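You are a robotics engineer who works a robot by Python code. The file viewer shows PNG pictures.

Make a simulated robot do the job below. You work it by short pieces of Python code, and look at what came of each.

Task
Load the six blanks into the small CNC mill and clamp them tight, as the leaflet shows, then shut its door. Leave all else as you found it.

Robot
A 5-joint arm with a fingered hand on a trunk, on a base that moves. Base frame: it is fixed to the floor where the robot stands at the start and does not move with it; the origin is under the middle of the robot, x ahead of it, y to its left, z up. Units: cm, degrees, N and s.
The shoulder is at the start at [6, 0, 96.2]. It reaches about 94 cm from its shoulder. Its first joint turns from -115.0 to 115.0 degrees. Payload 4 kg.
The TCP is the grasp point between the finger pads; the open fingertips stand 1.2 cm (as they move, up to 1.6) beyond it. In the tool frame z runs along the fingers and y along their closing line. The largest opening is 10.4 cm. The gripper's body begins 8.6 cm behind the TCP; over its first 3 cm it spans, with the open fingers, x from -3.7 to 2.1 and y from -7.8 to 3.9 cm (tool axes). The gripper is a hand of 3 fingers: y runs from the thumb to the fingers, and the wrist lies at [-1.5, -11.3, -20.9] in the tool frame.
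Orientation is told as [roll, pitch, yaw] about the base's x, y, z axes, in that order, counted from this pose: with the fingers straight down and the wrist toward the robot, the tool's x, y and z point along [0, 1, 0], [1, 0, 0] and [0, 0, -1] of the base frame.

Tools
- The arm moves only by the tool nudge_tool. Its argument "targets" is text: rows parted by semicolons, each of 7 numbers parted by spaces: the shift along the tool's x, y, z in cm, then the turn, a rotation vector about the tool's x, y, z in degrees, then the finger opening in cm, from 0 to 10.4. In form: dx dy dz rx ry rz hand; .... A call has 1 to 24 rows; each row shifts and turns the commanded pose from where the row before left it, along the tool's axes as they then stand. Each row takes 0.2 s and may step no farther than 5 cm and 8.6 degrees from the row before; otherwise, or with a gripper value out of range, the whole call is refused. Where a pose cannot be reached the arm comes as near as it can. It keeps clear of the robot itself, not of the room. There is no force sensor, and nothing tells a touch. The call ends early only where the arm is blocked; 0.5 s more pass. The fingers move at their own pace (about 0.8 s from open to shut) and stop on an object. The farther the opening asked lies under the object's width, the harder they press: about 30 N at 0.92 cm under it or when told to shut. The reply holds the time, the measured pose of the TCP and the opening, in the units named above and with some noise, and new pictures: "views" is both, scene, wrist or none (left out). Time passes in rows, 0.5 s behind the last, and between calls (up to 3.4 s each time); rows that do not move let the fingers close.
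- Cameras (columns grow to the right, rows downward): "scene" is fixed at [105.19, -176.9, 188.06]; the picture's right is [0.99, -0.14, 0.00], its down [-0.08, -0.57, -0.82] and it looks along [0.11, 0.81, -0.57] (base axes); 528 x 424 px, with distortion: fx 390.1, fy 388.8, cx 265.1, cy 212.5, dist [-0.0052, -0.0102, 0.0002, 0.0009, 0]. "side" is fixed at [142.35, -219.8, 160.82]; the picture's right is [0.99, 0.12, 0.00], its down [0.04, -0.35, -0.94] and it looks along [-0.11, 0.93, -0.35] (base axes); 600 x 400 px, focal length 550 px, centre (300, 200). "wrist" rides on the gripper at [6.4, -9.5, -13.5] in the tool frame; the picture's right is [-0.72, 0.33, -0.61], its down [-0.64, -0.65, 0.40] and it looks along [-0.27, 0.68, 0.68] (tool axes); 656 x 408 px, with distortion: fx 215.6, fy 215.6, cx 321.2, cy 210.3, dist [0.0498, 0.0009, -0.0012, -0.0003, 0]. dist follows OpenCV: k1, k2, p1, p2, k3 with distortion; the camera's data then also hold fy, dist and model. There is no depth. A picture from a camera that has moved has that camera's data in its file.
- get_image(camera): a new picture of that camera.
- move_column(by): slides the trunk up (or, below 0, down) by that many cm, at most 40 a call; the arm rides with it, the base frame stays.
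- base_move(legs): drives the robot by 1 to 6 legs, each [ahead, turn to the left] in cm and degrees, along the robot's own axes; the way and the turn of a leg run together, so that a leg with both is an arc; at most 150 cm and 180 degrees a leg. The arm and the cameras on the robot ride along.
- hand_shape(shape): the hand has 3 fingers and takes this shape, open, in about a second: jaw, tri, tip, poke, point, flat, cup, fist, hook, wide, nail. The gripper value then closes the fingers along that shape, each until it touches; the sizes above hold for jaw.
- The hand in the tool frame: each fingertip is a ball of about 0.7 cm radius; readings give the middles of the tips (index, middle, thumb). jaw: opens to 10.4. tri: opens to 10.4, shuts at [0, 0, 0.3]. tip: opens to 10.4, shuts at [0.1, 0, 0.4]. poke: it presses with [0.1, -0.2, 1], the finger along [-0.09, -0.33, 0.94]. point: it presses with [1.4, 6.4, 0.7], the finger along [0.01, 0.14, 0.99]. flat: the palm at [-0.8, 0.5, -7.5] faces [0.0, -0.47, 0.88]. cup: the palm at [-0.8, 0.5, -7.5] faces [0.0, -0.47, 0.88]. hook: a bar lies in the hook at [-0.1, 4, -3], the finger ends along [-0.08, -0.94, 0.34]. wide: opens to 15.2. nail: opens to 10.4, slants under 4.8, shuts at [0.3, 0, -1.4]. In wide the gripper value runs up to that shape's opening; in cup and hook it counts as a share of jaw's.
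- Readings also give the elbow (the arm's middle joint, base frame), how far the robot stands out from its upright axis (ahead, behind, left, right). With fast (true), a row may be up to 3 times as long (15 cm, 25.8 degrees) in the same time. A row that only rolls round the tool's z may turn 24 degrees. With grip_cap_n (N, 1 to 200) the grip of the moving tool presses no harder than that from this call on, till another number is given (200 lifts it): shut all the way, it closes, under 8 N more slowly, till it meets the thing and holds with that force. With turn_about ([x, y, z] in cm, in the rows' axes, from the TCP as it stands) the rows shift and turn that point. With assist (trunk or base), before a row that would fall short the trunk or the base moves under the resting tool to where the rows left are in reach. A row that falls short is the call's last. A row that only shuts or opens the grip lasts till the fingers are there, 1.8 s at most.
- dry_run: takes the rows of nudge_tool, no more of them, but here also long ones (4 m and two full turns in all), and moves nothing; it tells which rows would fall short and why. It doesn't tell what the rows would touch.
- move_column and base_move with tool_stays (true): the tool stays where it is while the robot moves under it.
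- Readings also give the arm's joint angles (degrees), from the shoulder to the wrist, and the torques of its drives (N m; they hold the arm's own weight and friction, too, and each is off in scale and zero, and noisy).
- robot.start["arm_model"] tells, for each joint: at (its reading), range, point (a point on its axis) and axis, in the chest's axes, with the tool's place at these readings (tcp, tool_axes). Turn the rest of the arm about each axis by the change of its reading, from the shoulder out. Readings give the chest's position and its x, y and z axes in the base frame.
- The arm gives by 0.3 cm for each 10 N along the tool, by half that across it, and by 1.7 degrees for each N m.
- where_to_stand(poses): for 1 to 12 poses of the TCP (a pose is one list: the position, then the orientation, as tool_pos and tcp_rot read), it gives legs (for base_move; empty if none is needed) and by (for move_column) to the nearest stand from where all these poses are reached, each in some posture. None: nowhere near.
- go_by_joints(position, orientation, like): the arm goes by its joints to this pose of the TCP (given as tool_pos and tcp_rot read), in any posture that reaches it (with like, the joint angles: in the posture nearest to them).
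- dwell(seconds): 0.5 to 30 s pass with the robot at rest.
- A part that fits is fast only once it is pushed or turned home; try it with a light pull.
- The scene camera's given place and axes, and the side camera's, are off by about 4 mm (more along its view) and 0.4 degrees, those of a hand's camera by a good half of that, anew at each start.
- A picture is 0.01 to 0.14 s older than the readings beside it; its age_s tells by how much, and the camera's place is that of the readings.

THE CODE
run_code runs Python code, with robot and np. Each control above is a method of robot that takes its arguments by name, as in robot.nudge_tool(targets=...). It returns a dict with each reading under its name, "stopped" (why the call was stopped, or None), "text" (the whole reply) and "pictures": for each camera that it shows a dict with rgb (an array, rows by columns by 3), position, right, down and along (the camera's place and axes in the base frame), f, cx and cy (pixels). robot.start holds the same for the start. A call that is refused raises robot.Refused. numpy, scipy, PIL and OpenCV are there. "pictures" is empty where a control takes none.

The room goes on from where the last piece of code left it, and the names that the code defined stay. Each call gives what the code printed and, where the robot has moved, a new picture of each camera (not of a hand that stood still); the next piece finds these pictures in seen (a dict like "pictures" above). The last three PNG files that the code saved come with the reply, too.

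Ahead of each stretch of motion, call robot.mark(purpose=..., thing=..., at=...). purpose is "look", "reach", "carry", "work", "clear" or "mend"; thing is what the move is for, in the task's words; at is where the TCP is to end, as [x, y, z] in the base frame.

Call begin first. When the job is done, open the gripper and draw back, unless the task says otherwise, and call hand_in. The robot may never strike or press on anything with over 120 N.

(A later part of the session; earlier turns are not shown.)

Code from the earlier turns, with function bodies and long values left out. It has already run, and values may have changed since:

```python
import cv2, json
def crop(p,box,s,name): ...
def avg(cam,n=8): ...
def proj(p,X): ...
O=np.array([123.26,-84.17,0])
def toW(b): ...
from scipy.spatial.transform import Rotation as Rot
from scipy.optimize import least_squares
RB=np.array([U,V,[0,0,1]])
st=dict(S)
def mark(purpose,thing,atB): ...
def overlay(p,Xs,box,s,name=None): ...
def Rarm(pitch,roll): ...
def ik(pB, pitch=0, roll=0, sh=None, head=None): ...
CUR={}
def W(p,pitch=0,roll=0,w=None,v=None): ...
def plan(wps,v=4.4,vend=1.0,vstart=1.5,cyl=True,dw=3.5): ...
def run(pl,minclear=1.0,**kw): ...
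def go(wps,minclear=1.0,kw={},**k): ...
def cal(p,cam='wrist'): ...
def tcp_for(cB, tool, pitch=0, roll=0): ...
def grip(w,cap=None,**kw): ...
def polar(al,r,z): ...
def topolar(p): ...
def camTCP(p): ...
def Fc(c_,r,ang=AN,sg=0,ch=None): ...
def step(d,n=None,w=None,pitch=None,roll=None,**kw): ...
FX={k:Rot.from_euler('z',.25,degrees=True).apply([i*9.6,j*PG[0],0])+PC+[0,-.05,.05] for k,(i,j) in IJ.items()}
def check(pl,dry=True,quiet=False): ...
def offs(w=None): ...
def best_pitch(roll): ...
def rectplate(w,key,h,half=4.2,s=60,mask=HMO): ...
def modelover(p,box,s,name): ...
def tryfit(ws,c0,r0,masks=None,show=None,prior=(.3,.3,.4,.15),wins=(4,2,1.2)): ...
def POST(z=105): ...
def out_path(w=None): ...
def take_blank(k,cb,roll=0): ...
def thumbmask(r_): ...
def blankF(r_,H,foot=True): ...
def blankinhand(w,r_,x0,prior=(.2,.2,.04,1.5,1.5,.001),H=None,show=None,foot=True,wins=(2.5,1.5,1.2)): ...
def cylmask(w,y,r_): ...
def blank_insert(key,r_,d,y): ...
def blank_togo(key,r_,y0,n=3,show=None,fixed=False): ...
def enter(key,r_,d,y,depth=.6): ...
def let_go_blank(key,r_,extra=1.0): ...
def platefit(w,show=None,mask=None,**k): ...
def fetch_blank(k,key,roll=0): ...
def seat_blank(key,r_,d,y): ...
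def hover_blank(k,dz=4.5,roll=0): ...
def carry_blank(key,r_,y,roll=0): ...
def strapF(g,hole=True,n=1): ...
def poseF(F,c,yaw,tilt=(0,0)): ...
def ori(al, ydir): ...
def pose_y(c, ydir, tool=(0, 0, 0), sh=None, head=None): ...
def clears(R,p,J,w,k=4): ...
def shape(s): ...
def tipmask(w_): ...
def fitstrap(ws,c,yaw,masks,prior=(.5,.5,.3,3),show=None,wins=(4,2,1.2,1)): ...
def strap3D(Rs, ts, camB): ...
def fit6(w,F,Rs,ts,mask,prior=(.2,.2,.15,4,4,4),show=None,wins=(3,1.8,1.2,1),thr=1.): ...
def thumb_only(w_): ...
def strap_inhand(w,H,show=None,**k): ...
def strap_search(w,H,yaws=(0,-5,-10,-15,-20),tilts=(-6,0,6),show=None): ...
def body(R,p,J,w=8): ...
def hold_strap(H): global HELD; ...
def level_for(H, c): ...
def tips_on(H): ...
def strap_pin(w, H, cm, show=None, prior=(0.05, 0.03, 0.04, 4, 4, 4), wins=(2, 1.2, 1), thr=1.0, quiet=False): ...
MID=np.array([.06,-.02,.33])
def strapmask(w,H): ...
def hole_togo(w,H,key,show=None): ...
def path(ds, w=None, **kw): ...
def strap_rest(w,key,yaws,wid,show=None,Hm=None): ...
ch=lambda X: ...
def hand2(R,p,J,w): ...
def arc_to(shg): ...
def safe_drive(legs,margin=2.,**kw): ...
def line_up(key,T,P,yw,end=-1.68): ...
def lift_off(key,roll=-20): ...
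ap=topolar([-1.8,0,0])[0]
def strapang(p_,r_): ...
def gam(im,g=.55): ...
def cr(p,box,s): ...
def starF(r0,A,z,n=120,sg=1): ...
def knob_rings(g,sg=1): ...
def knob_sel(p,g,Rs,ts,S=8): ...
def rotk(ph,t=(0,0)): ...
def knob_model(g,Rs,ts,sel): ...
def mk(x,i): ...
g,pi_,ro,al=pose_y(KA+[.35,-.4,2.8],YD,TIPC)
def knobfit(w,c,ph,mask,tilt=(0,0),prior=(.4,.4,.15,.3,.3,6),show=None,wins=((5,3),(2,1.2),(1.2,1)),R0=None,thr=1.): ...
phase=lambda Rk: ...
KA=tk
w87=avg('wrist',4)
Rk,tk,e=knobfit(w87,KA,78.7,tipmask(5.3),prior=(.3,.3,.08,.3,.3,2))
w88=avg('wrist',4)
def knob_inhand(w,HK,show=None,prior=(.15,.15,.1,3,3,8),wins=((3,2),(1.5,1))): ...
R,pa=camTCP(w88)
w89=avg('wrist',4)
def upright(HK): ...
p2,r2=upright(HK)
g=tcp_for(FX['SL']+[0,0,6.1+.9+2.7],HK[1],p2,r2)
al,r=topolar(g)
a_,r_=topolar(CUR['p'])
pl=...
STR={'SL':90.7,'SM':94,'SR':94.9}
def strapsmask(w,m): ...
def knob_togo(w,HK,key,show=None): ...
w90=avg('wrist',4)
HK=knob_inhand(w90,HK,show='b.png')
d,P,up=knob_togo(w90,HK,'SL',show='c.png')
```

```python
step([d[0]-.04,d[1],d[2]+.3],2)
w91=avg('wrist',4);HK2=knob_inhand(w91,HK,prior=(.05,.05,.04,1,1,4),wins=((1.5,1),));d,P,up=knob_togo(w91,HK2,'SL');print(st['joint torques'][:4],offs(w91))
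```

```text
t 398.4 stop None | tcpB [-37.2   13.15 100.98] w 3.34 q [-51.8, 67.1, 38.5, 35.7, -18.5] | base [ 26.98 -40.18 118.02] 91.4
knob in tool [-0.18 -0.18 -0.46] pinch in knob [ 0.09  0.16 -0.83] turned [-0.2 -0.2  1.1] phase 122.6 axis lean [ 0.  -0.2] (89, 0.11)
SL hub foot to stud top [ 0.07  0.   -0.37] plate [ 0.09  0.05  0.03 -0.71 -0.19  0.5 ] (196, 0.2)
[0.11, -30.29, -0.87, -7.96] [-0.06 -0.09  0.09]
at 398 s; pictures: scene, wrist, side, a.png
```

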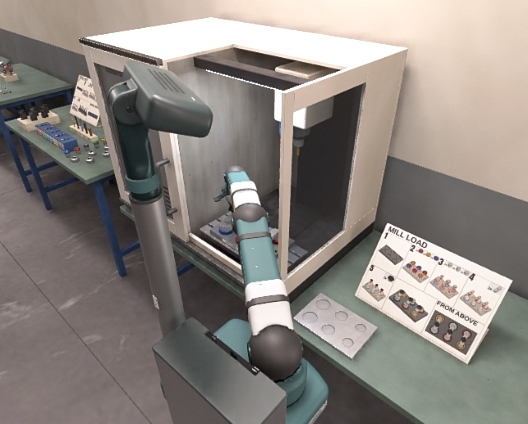

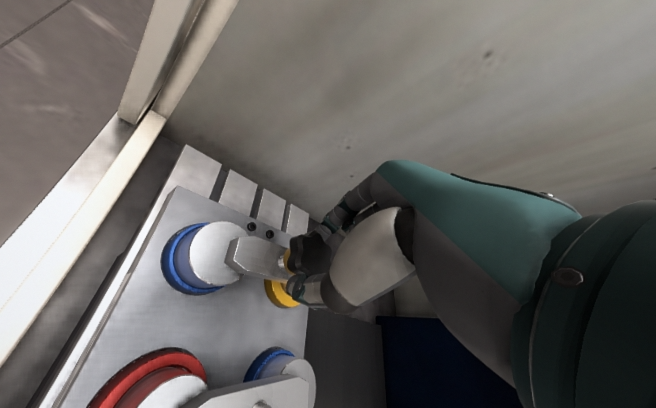

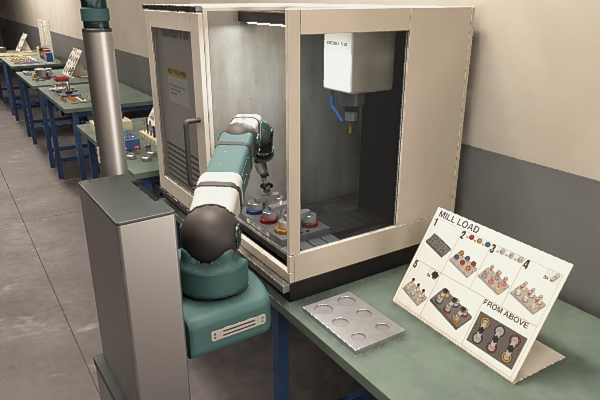

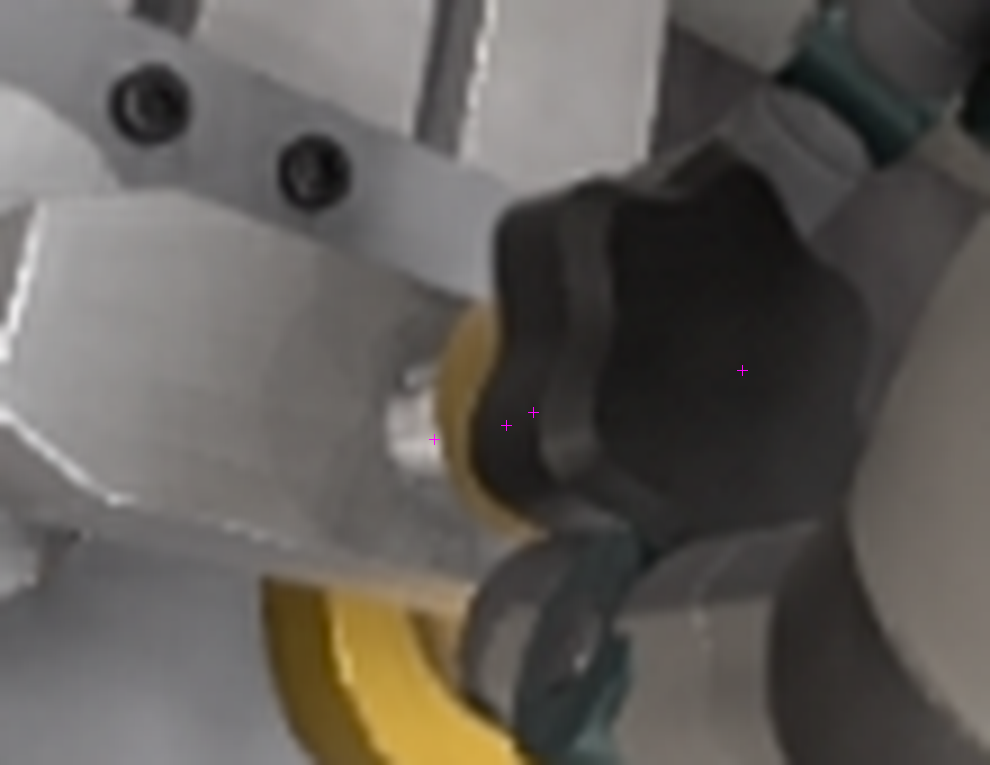

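```python
HK=HK2;t0=np.array(st['joint torques'])
path([[0,0,-.3],[0,0,-.55],[0,0,-.75]])
w92=avg('wrist',4);HK2=knob_inhand(w92,HK,show='b.png',prior=(.15,.15,.15,4,4,4));d,P,up=knob_togo(w92,HK2,'SL');print(np.array(st['joint torques'])-t0,offs(w92))
```

```text
t 399.2 stop None | tcpB [-37.32  12.98 100.55] w 3.37 q [-51.8, 67.4, 38.9, 35.1, -18.6] | base [ 26.98 -40.18 118.18] 91.4
knob in tool [-0.14 -0.23 -0.47] pinch in knob [ 0.16  0.13 -0.83] turned [1.4 0.5 1.2] phase 123.8 axis lean [0.8 0.9] (84, 0.1)
SL hub foot to stud top [-0.01  0.17  0.25] plate [ 0.17 -0.02  0.16 -0.53 -0.34  0.43] (173, 0.14)
[ 1.76  4.1   0.17  1.29  0.   -0.04 -0.08] [-0.04 -0.24  0.37]
at 399 s; pictures: scene, wrist, side, b.png, a.png
```

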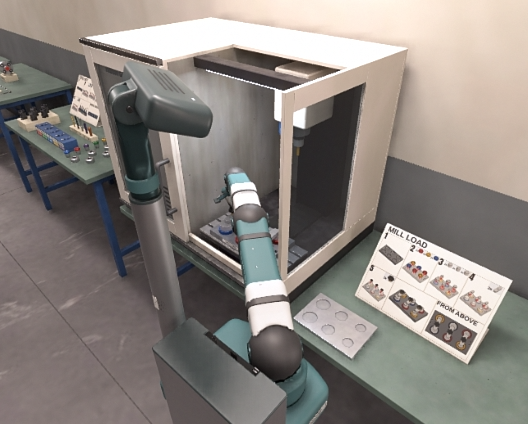

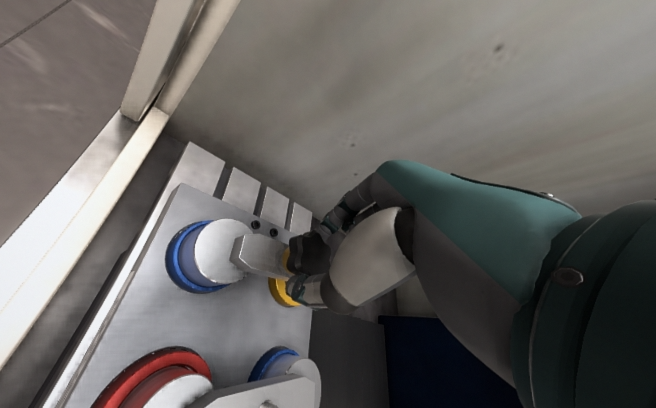

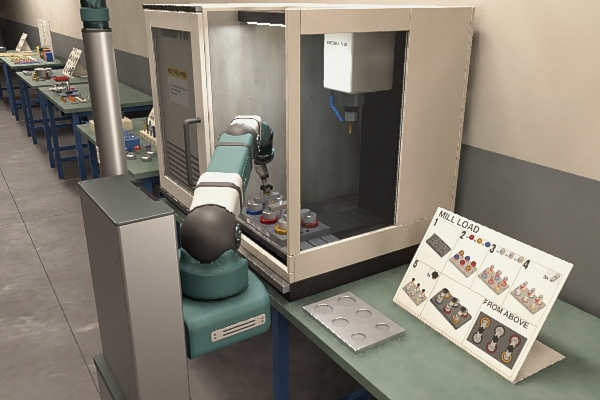

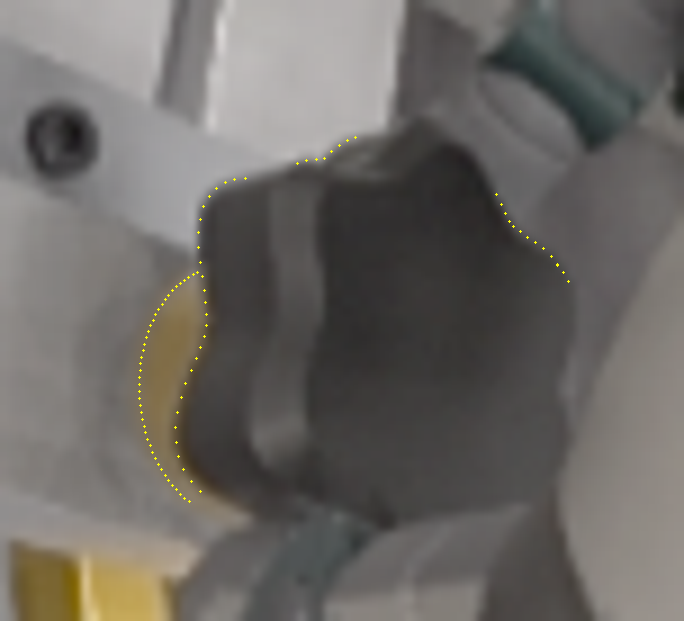

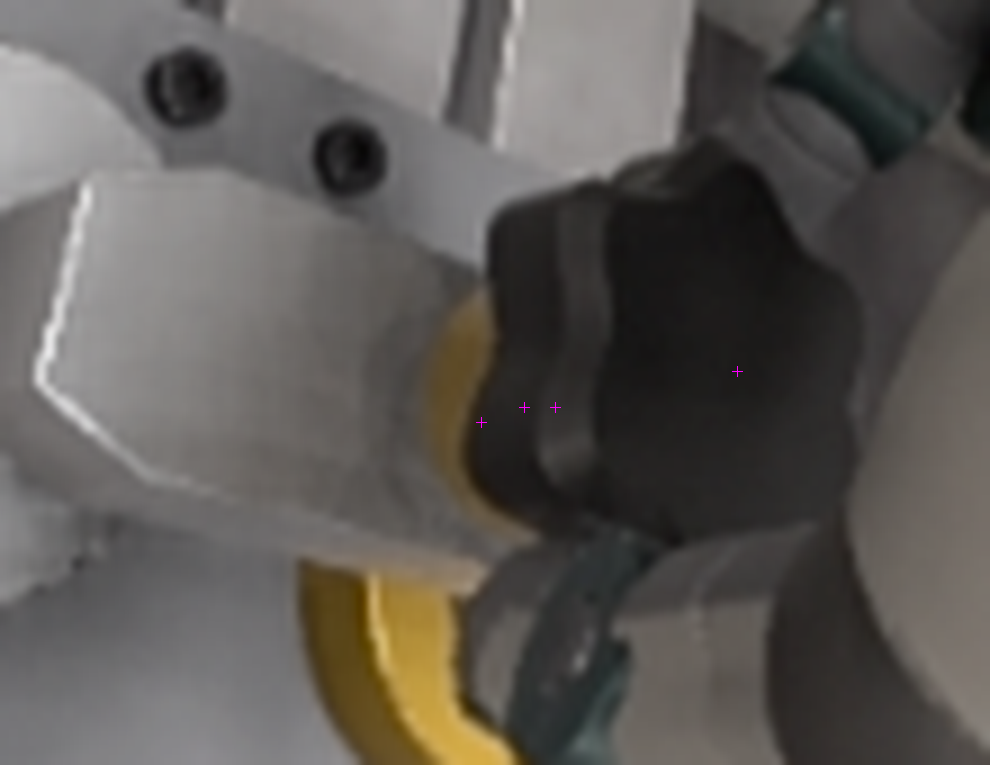

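```python
HK=HK2
def armplane(): 
    J=ik(CUR['p'],CUR['pitch'],CUR['roll'])[2];return np.degrees(np.arctan2(*(J[2]-J[0])[1::-1]))
def ydir(): return np.degrees(np.arctan2(CUR['R'][1,1],CUR['R'][0,1]))
def rowat(c,yd,tool,w):
    p,pi2,ro2,al=pose_y(c,yd,tool);R,q,J=ik(p,pi2,ro2);return dict(R=R,p=p,q=q,J=J,w=w,pitch=pi2,roll=ro2)
PIN=np.array([.03,-.15,.35]);KC=CUR['p']+CUR['R']@PIN+[-.03,-.1,.08];y0=ydir();print(KC,y0,armplane())
mark('work','star knob',CUR['p']);t0=np.array(st['joint torques'])
run([rowat(KC,y0-a,PIN,CUR['w']) for a in (3,8,13.5,19,23)],minclear=1)
w93=avg('wrist',4)
R,pa=camTCP(w93);HKu=(R.T@rotk(123.8-23),HK[1]*0+PIN+R.T@[0,0,.83])
HK2=knob_inhand(w93,HKu,show='b.png',prior=(.2,.2,.2,8,8,10),wins=((5,3),(2,1.2),(1.2,1)));d,P,up=knob_togo(w93,HK2,'SL');print(np.array(st['joint torques'])[:4],offs(w93))
```

```text
[-37.11  13.09  99.92] 157.91967660693658 143.20056340444475
t 400.9 stop None | tcpB [-37.18  13.11 100.52] w 3.49 q [-50.4, 67.2, 39.5, 35.8, 8.6] | base [ 26.98 -40.18 118.18] 91.4
knob in tool [ 0.12 -0.17 -0.38] pinch in knob [ 0.11  0.1  -0.72] turned [-1.2 -0.8  1. ] phase 101.8 axis lean [-1.  -1.1] (61, 0.1)
SL hub foot to stud top [-0.02 -0.01  0.36] plate [ 0.09  0.05  0.11 -0.36 -0.25  0.48] (159, 0.2)
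[  2.13 -27.61  -0.83  -7.07] [-0.02 -0.08  0.25]
at 401 s; pictures: scene, wrist, side, b.png, a.png
```

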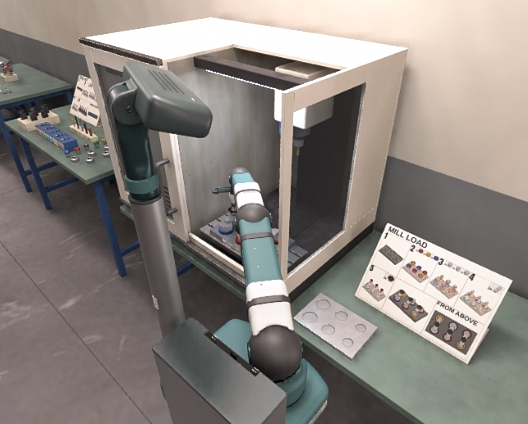

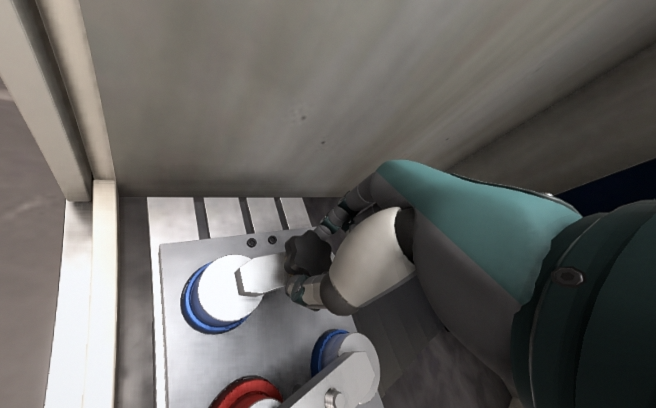

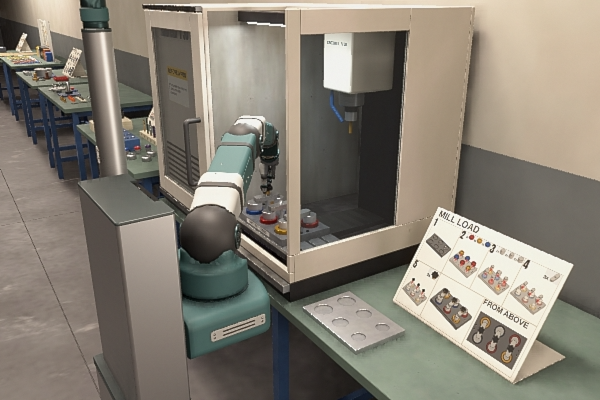

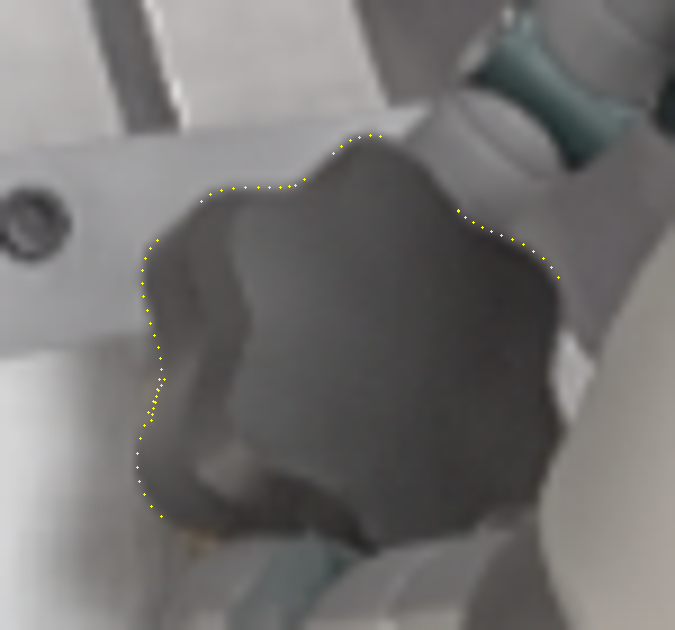

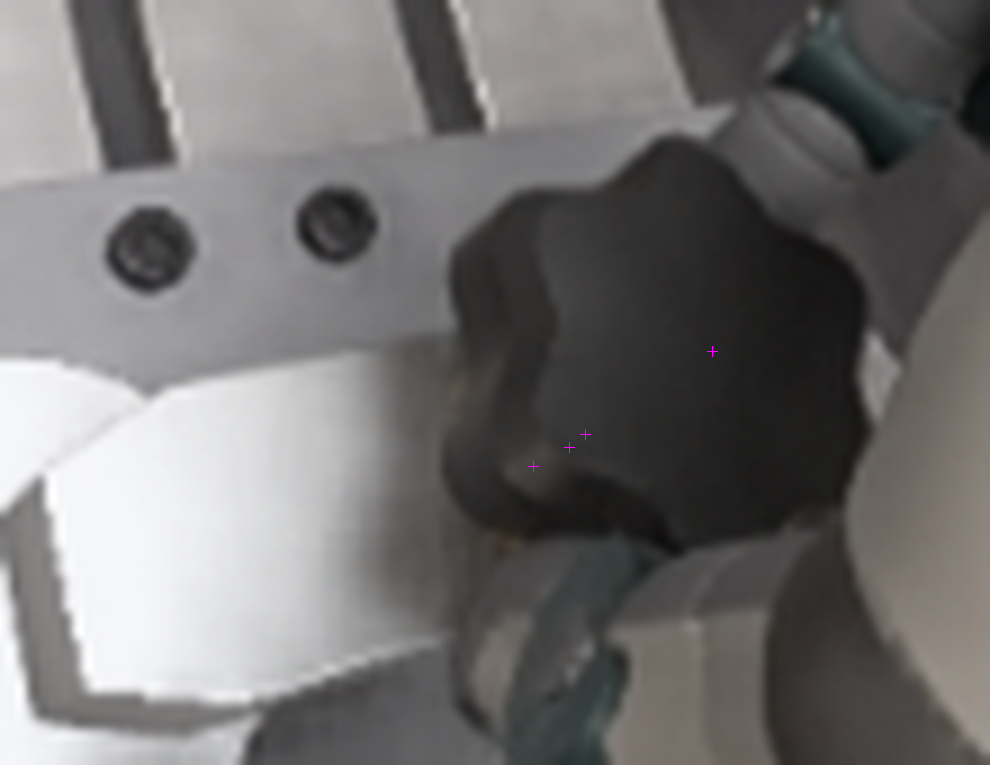

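```python
def knob_on(w,key,ph,h,wid=None,show=None,wide=False):
    # the knob on its stud: height of its top over the plate and its phase
    R,pa=camTCP(w);wid=st['width'] if wid is None else wid;m=tipmask(wid).copy()
    cv2.fillConvexPoly(m,cv2.convexHull(proj(cal(w),O+(np.vstack([Fc([0,0,z],r_)[0] for z,r_ in((.2,2.4),(-1.3,2.4),(-2.8,1.3))])+FX[key]+[0,0,h])@RB).round().astype(np.int32)),1)
    P,x,e=platefit(w,mask=strapsmask(w,m));Rp=Rot.from_rotvec(x[3:],degrees=True).as_matrix();mk_=thumb_only(max(wid,3.2)).copy()
    for t in np.array(st['fingertips'])[:1]:
        for s in (0,1,2): cv2.circle(mk_,tuple(proj(cal(w),toW(pa+R@(t+[0,.4*s,-s])))[0].round().astype(int).tolist()),8,1,-1)
    best=[]
    for dp in ((0,-15,15,30) if wide else (0,)):
        Rk,tk,e2=knobfit(w,P[key]+h*Rp[:,2],0,mk_,R0=Rp@rotk(ph+dp),prior=(.03,.03,.3,.2,.2,12),wins=((4,2.5),(1.5,1)));best.append((e2[0]/(e2[1]+.08),Rk,tk))
    _,Rk,tk=max(best,key=lambda t:t[0]);Rk,tk,e2=knobfit(w,tk,0,mk_,R0=Rk,prior=(.02,.02,.1,.2,.2,5),wins=((1.2,1),),show=show)
    loc=Rp.T@(tk-P[key]);ph2=phase(Rp.T@Rk);print(key,'knob top %.2f'%loc[2],'off',loc[:2],'phase %.1f (mod 60: %.1f)'%(ph2,ph2%60),e2,e);return ph2,loc[2],P[key]+loc[2]*Rp[:,2]
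knob_on(w92,'SL',123,8.5,3.37);knob_on(w93,'SL',101,8.5,3.49)
y1=ydir();KC=KC+[-.05,-.07,0]
run([rowat(KC,y1-a,PIN,CUR['w']) for a in (4,9.5,15,20,24.5,28,30)],minclear=1)
w94=avg('wrist',4);ph,h,kt=knob_on(w94,'SL',71,8.45,show='b.png');print(np.array(st['joint torques'])[:4],offs(w94),ydir()-armplane());crop(gam(w94['rgb']),(240,190,380,320),7,'c.png')
```

```text
SL knob top 8.41 off [-0.02 -0.04] phase 123.5 (mod 60: 3.5) (81, 0.1) (172, 0.14)
SL knob top 8.41 off [-0.02 -0.02] phase 101.9 (mod 60: 41.9) (56, 0.11) (158, 0.2)
t 402.6 stop None | tcpB [-36.96  13.19 100.5 ] w 3.45 q [-49.2, 57.8, 64.5, 9.7, 46.7] | base [ 26.98 -40.18 118.16] 91.4
SL knob top 8.41 off [-0.05 -0.02] phase 73.4 (mod 60: 13.4) (51, 0.01) (72, 0.12)
[  1.63 -24.5   -0.73  -6.25] [0.07 0.02 0.28] -35.78269270518062
at 403 s; pictures: scene, wrist, side, b.png, c.png
```

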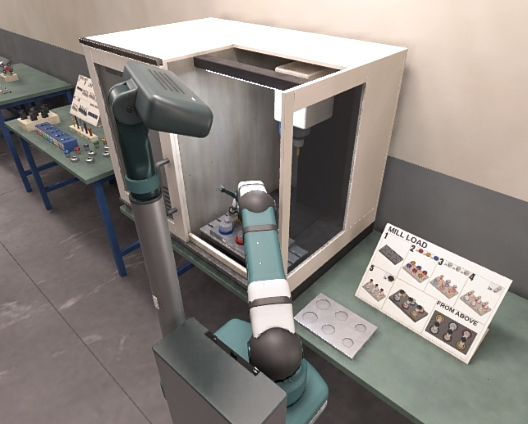

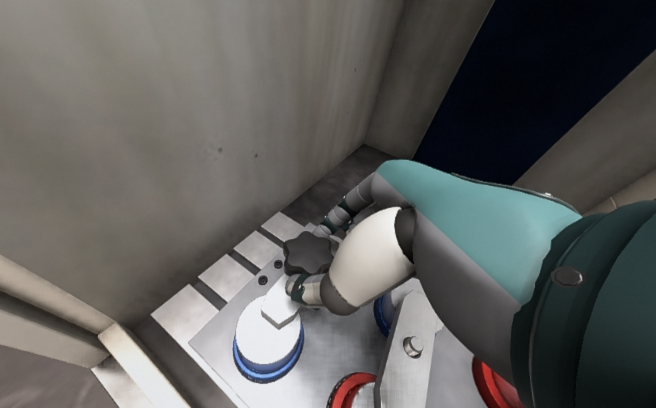

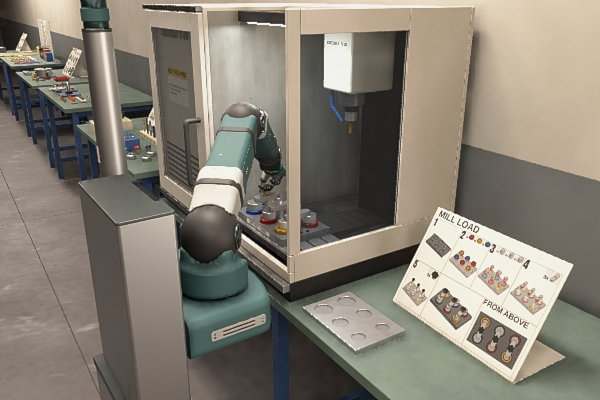

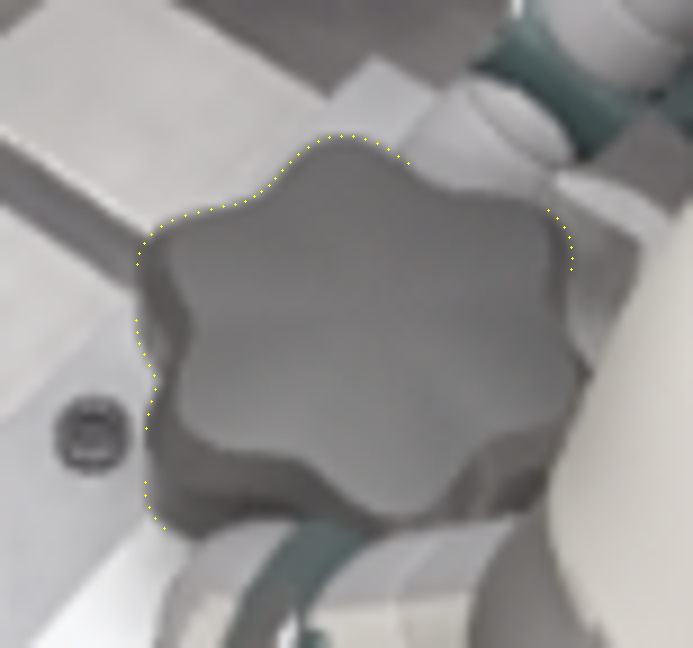

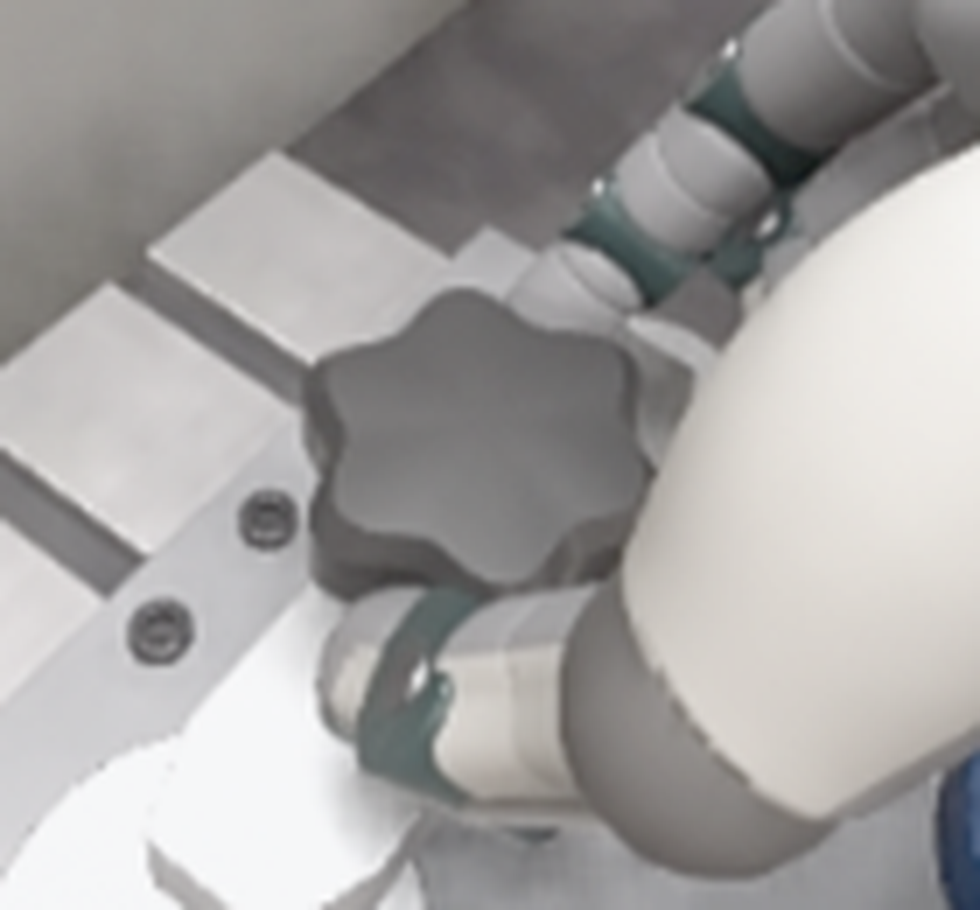

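```python
def IDX(w_): return np.array([-.03,w_/2+.74,.39])
def rowp(c,pitch,roll,tool,w):
    p=tcp_for(c,tool,pitch,roll);R,q,J=ik(p,pitch,roll);return dict(R=R,p=p,q=q,J=J,w=w,pitch=pitch,roll=roll)
ev=lambda a:np.array([np.cos(np.radians(a)),np.sin(np.radians(a)),0])
HELD=[];KN=KC+[-.05,0,.2];an=ph+30;WD=8.4;pi0,ro0=CUR['pitch'],CUR['roll']
pl=[rowp(KN,pi0,ro0,PIN,5.0)]
c0=pl[0]['p']+pl[0]['R']@IDX(5.0);c1=KN+3.25*ev(an)
for f in (.12,.27,.42,.57,.72,.87,1): w_=5+(WD-5)*f;pl.append(rowp(c0+(c1-c0)*f,pi0*(1-f)**2,ro0*(1-f),IDX(w_),w_))
mark('work','star knob',pl[-1]['p']);print(check(pl));run(pl,minclear=1)
w95=avg('wrist',4);ph,h,kt=knob_on(w95,'SL',ph,8.4,show='b.png');R,pa=camTCP(w95);tip=pa+R@np.array(st['fingertips'][0]);print('index vs knob top',tip-kt,st['fingertips'],st['joint torques'][:4]);crop(gam(w95['rgb']),(240,170,380,330),6,'c.png')
```

```text
8 rows; q [-50.  58.  51.  10.   0.] [-49.  61.  64.  31.  47.] ok clear 3.8 ('right wall', 'fore', 0) every row is in reach
(True, np.float64(3.7547872754691296))
t 404.7 stop None | tcpB [-34.09  13.08 100.57] w 8.43 q [-49.5, 60.9, 51.1, 31.2, -0.3] | base [ 26.98 -40.18 118.16] 91.4
SL knob top 8.42 off [-0.04 -0.05] phase 72.6 (mod 60: 12.6) (148, 0.15) (212, 0.19)
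index vs knob top [-0.83  3.23 -0.7 ] [[-0.1, 4.98, 0.37], [-0.85, -0.4, -4.69], [0.07, -4.99, 0.28]] [-0.2, -28.24, -0.88, -8.17]
at 405 s; pictures: scene, wrist, side, b.png, c.png
```

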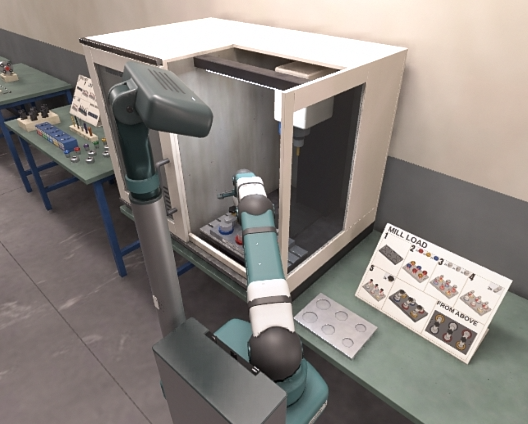

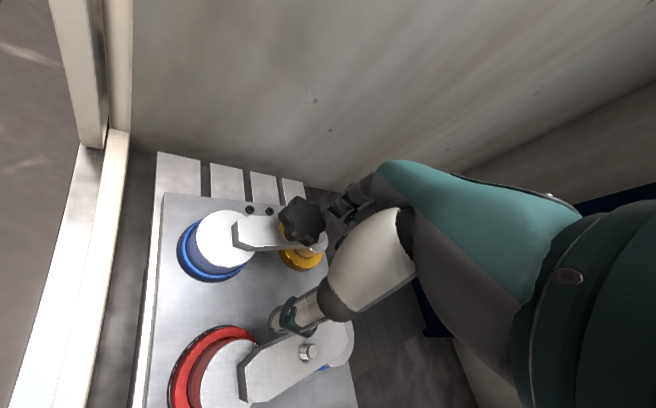

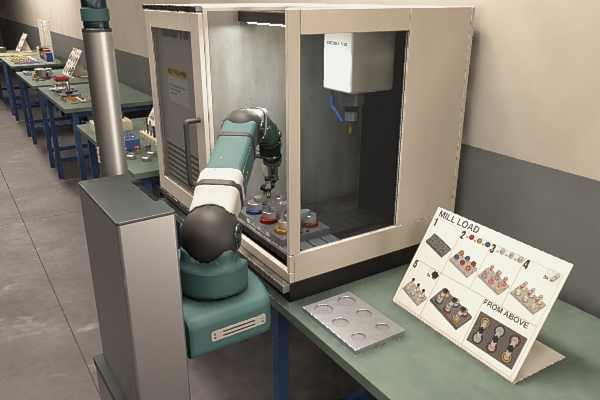

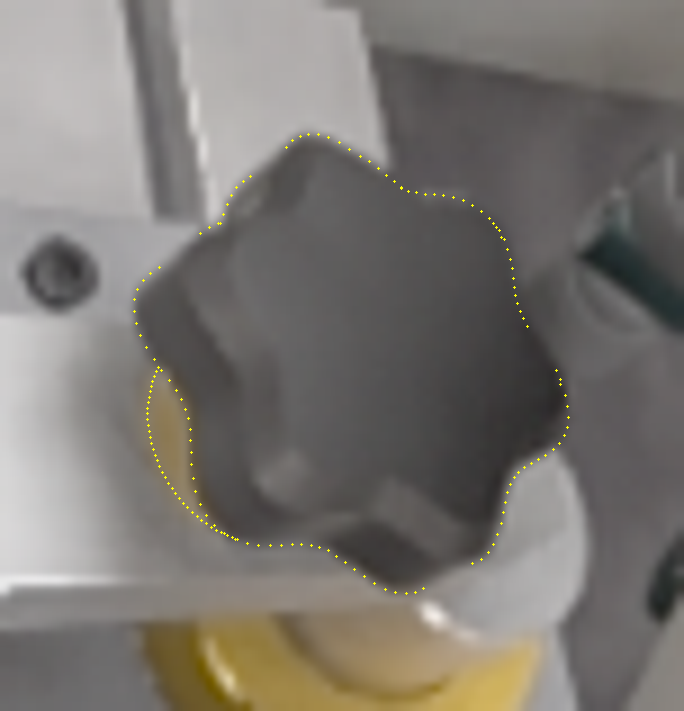

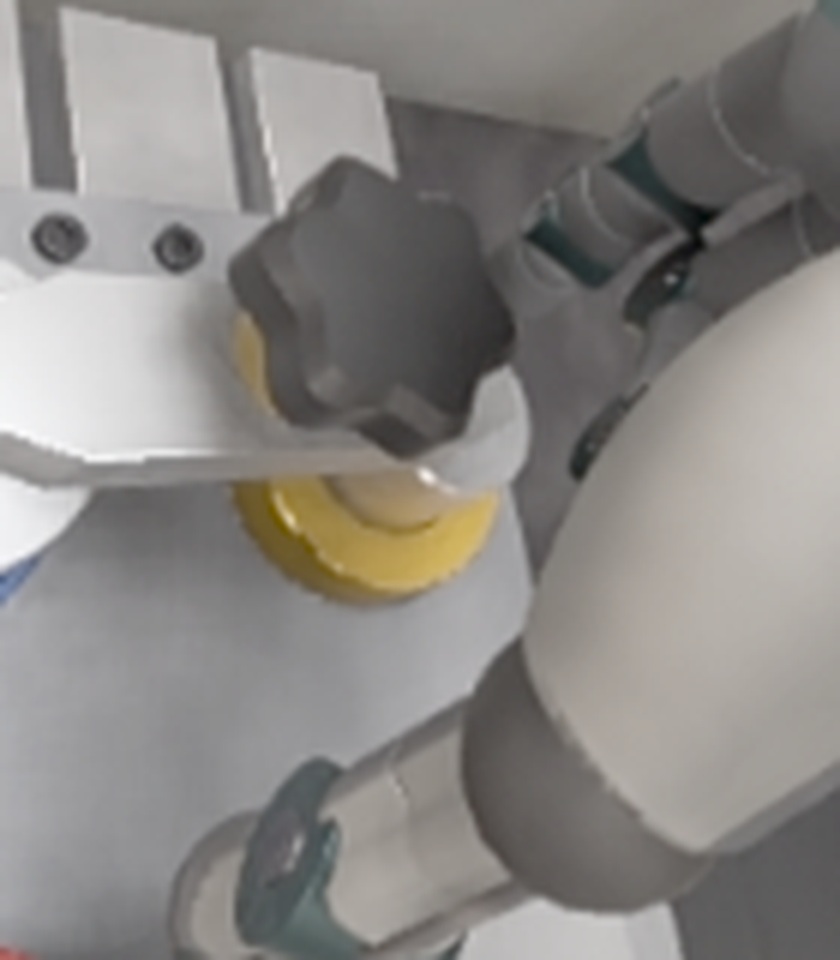

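```python
TI=np.array(st['fingertips'][0])*0+IDX(WD);tipc=CUR['p']+CUR['R']@TI
CC=tipc+(kt-tip)+[0,0,-.72];print(CC)
def dial(angs,rads,dz=0):
    return [rowp(CC+r_*ev(a)+[0,0,z],0,0,TI,WD) for a,r_,z in zip(angs,np.broadcast_to(rads,len(angs)),np.broadcast_to(dz,len(angs)))]
t0=np.array(st['joint torques']);mark('work','star knob',CUR['p'])
run(dial([103,96,82,66,50,36,30],[2.85,2.5,2.42,2.42,2.42,2.42,2.42]),minclear=1);AN_=30
w96=avg('wrist',4);ph2,h2,kt=knob_on(w96,'SL',ph-90,8.4,show='b.png',wide=True);R,pa=camTCP(w96);tip=pa+R@np.array(st['fingertips'][0]);print('index vs knob top',tip-kt,np.hypot(*(tip-kt)[:2]),st['fingertips'],np.array(st['joint torques'])-t0);crop(gam(w96['rgb']),(240,150,380,310),6,'c.png')
```

```text
[-37.13  12.95 100.1 ]
t 406.5 stop None | tcpB [-31.06  11.2  100.49] w 8.36 q [-49.1, 52.9, 66.4, 23.5, 0.0] | base [ 26.98 -40.18 118.16] 91.4
SL knob top 8.42 off [-0.01 -0.06] phase 7.6 (mod 60: 7.6) (141, 0.2) (223, 0.11)
index vs knob top [ 2.39  1.21 -0.73] 2.676598005543795 [[-0.04, 4.72, 0.38], [-0.85, -0.4, -4.69], [0.07, -4.99, 0.28]] [-2.45  1.66  0.17  1.12  0.01  0.21 -0.06]
at 406 s; pictures: scene, wrist, side, b.png, c.png
```

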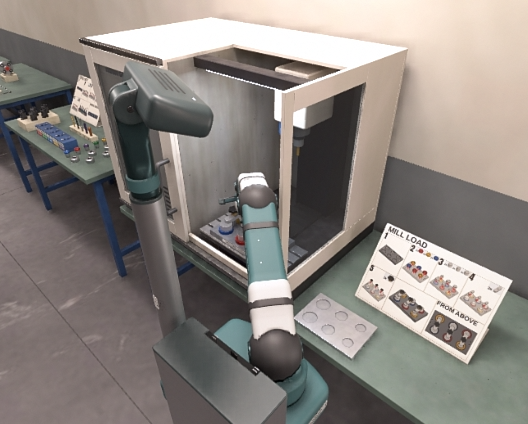

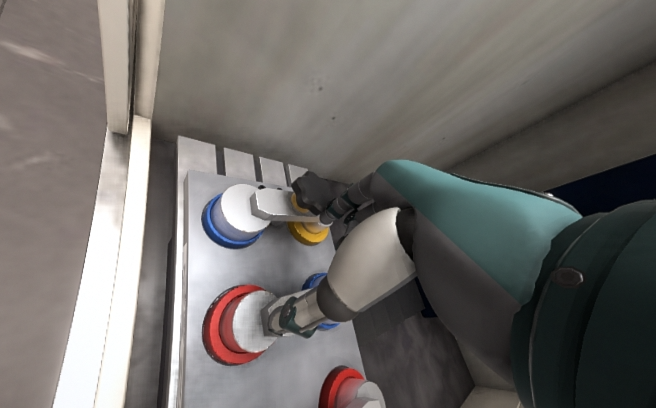

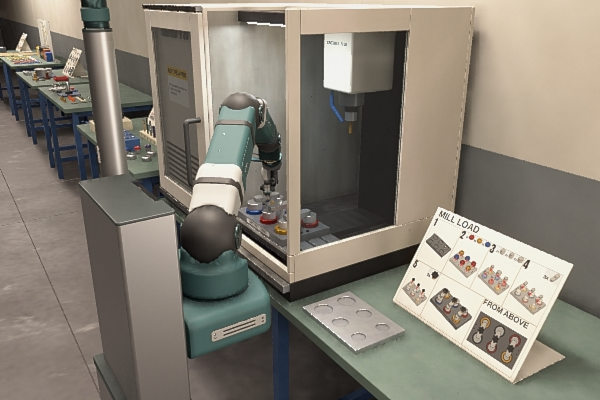

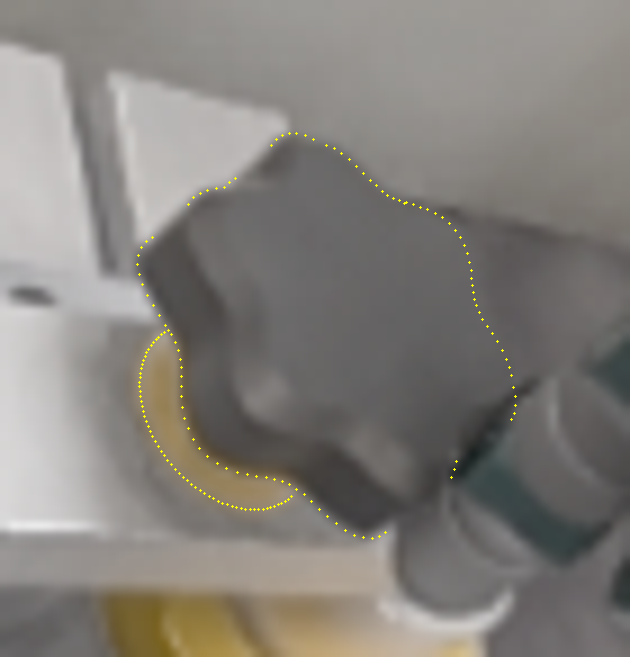

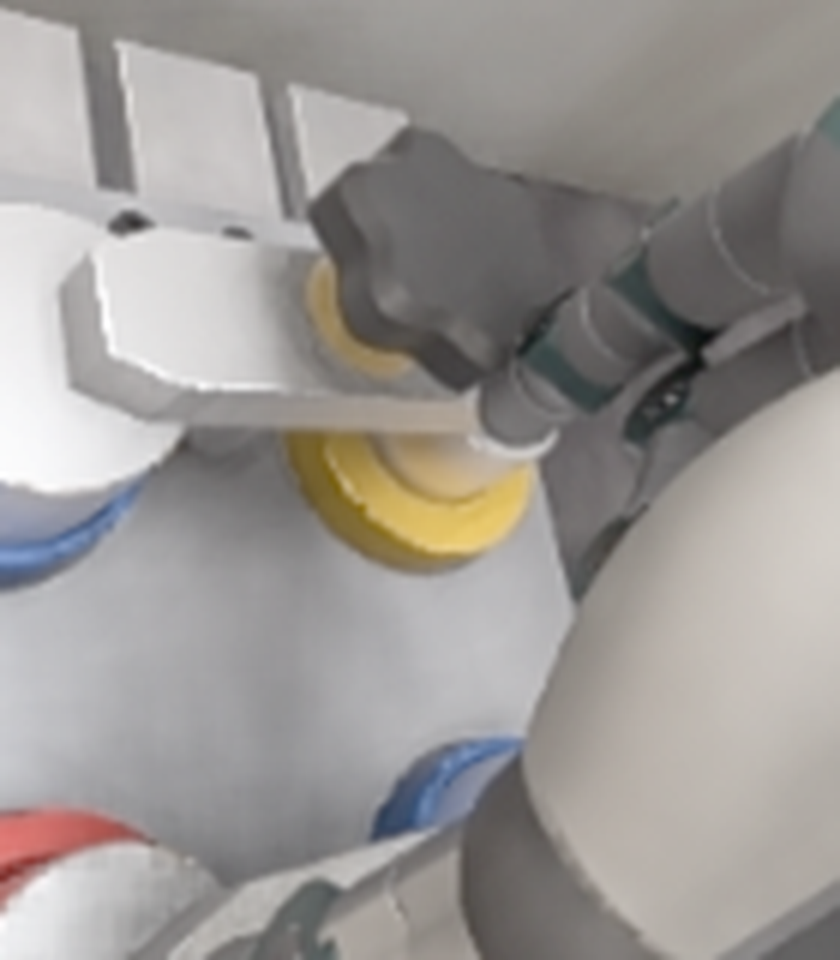

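```python
n=24;angs=AN_-np.cumsum([14]+[22.5]*22+[14]);AN_=angs[-1]
run(dial(angs,2.33,np.linspace(0,-.1,n)),minclear=1)
w97=avg('wrist',4);ph2,h2,kt=knob_on(w97,'SL',ph2,8.25,show='b.png',wide=True);R,pa=camTCP(w97);tip=pa+R@np.array(st['fingertips'][0]);print(AN_%360,'index vs knob top',tip-kt,np.hypot(*(tip-kt)[:2]),st['fingertips'],np.array(st['joint torques'])-t0);crop(gam(w97['rgb']),(240,150,380,310),6,'c.png')
```

```text
t 411.8 stop None | tcpB [-34.77   8.19 100.53] w 8.65 q [-52.7, 55.3, 61.7, 26.2, 0.0] | base [ 26.98 -40.18 118.16] 91.4
SL knob top 8.17 off [-0.01  0.01] phase 38.8 (mod 60: 38.8) (70, 0.17) (167, 0.2)
227.0 index vs knob top [-2.02 -1.86 -0.4 ] 2.746861999539751 [[0.09, 5.25, 0.35], [-0.85, -0.4, -4.69], [0.07, -4.99, 0.28]] [ 1.72  0.03  0.03  0.47  0.01 -0.3  -0.01]
at 412 s; pictures: scene, wrist, side, b.png, c.png
```

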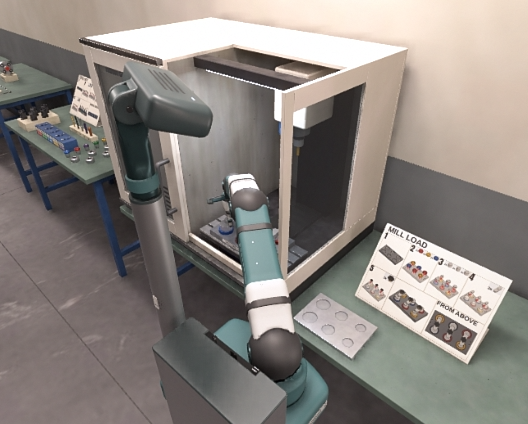

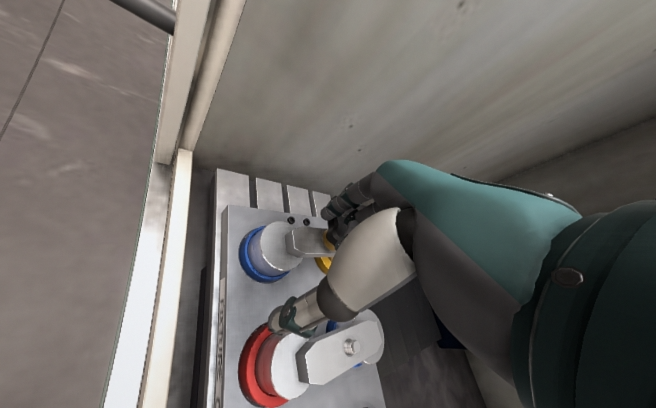

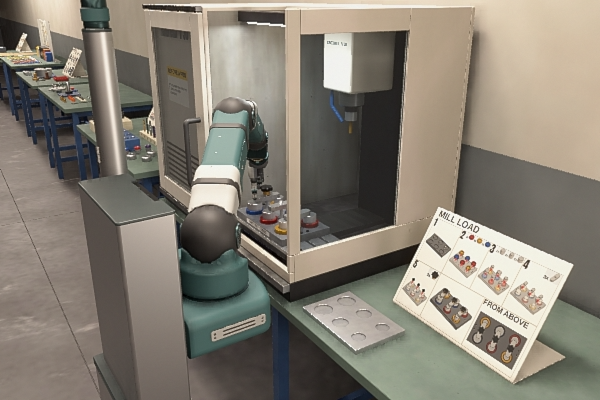

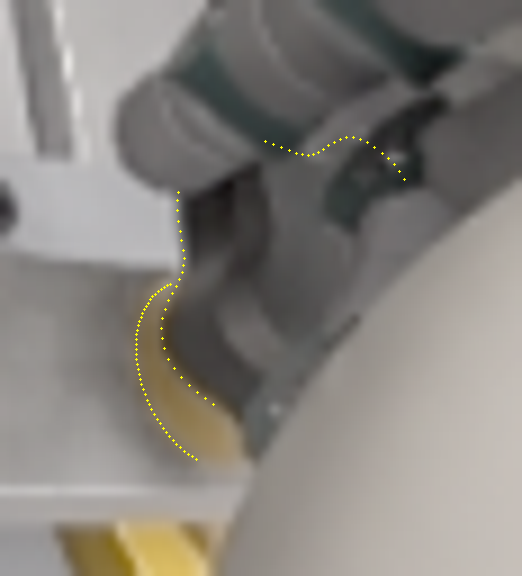

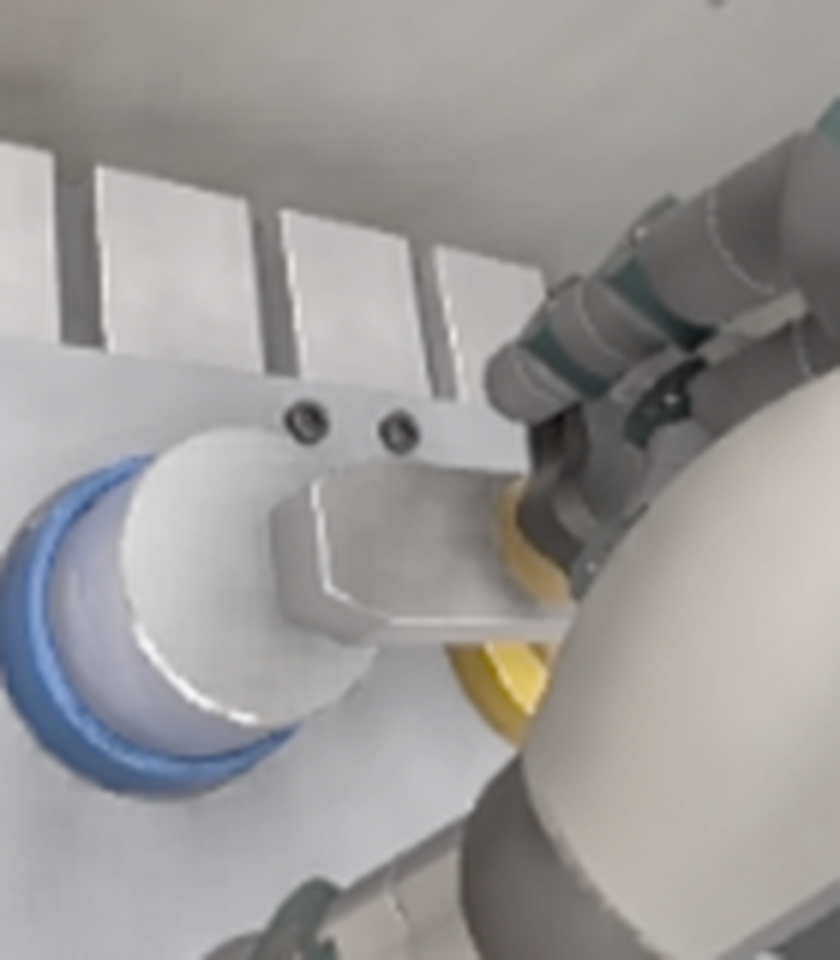

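```python
angs=AN_-np.cumsum([14]+[22.5]*22+[14]);AN_=angs[-1]
run(dial(angs,2.33,np.r_[np.linspace(-.16,-.35,4),np.linspace(-.36,-.58,20)]),minclear=1)
w98=avg('wrist',4);ph2,h2,kt=knob_on(w98,'SL',ph2,7.95,show='b.png',wide=True);R,pa=camTCP(w98);tip=pa+R@np.array(st['fingertips'][0]);print(AN_%360,'index vs knob top',tip-kt,np.hypot(*(tip-kt)[:2]),st['fingertips'],np.array(st['joint torques'])-t0);crop(gam(w98['rgb']),(240,150,380,310),6,'c.png')
sd=avg('side',8);crop(sd,(235,170,305,230),12,'a.png')
```

```text
t 417.1 stop None | tcpB [-32.27  12.11 100.14] w 8.37 q [-49.2, 56.4, 60.6, 25.8, 0.1] | base [ 26.99 -40.17 118.07] 91.3
SL knob top 8.10 off [-0.02 -0.06] phase 31.5 (mod 60: 31.5) (125, 0.21) (203, 0.11)
64.0 index vs knob top [ 1.22  2.23 -0.95] 2.5399287472427026 [[-0.16, 4.7, 0.43], [-0.85, -0.4, -4.69], [0.07, -4.99, 0.28]] [-2.51  2.05  0.17  1.81  0.01  0.77 -0.06]
at 417 s; pictures: scene, wrist, side, b.png, c.png, a.png
```

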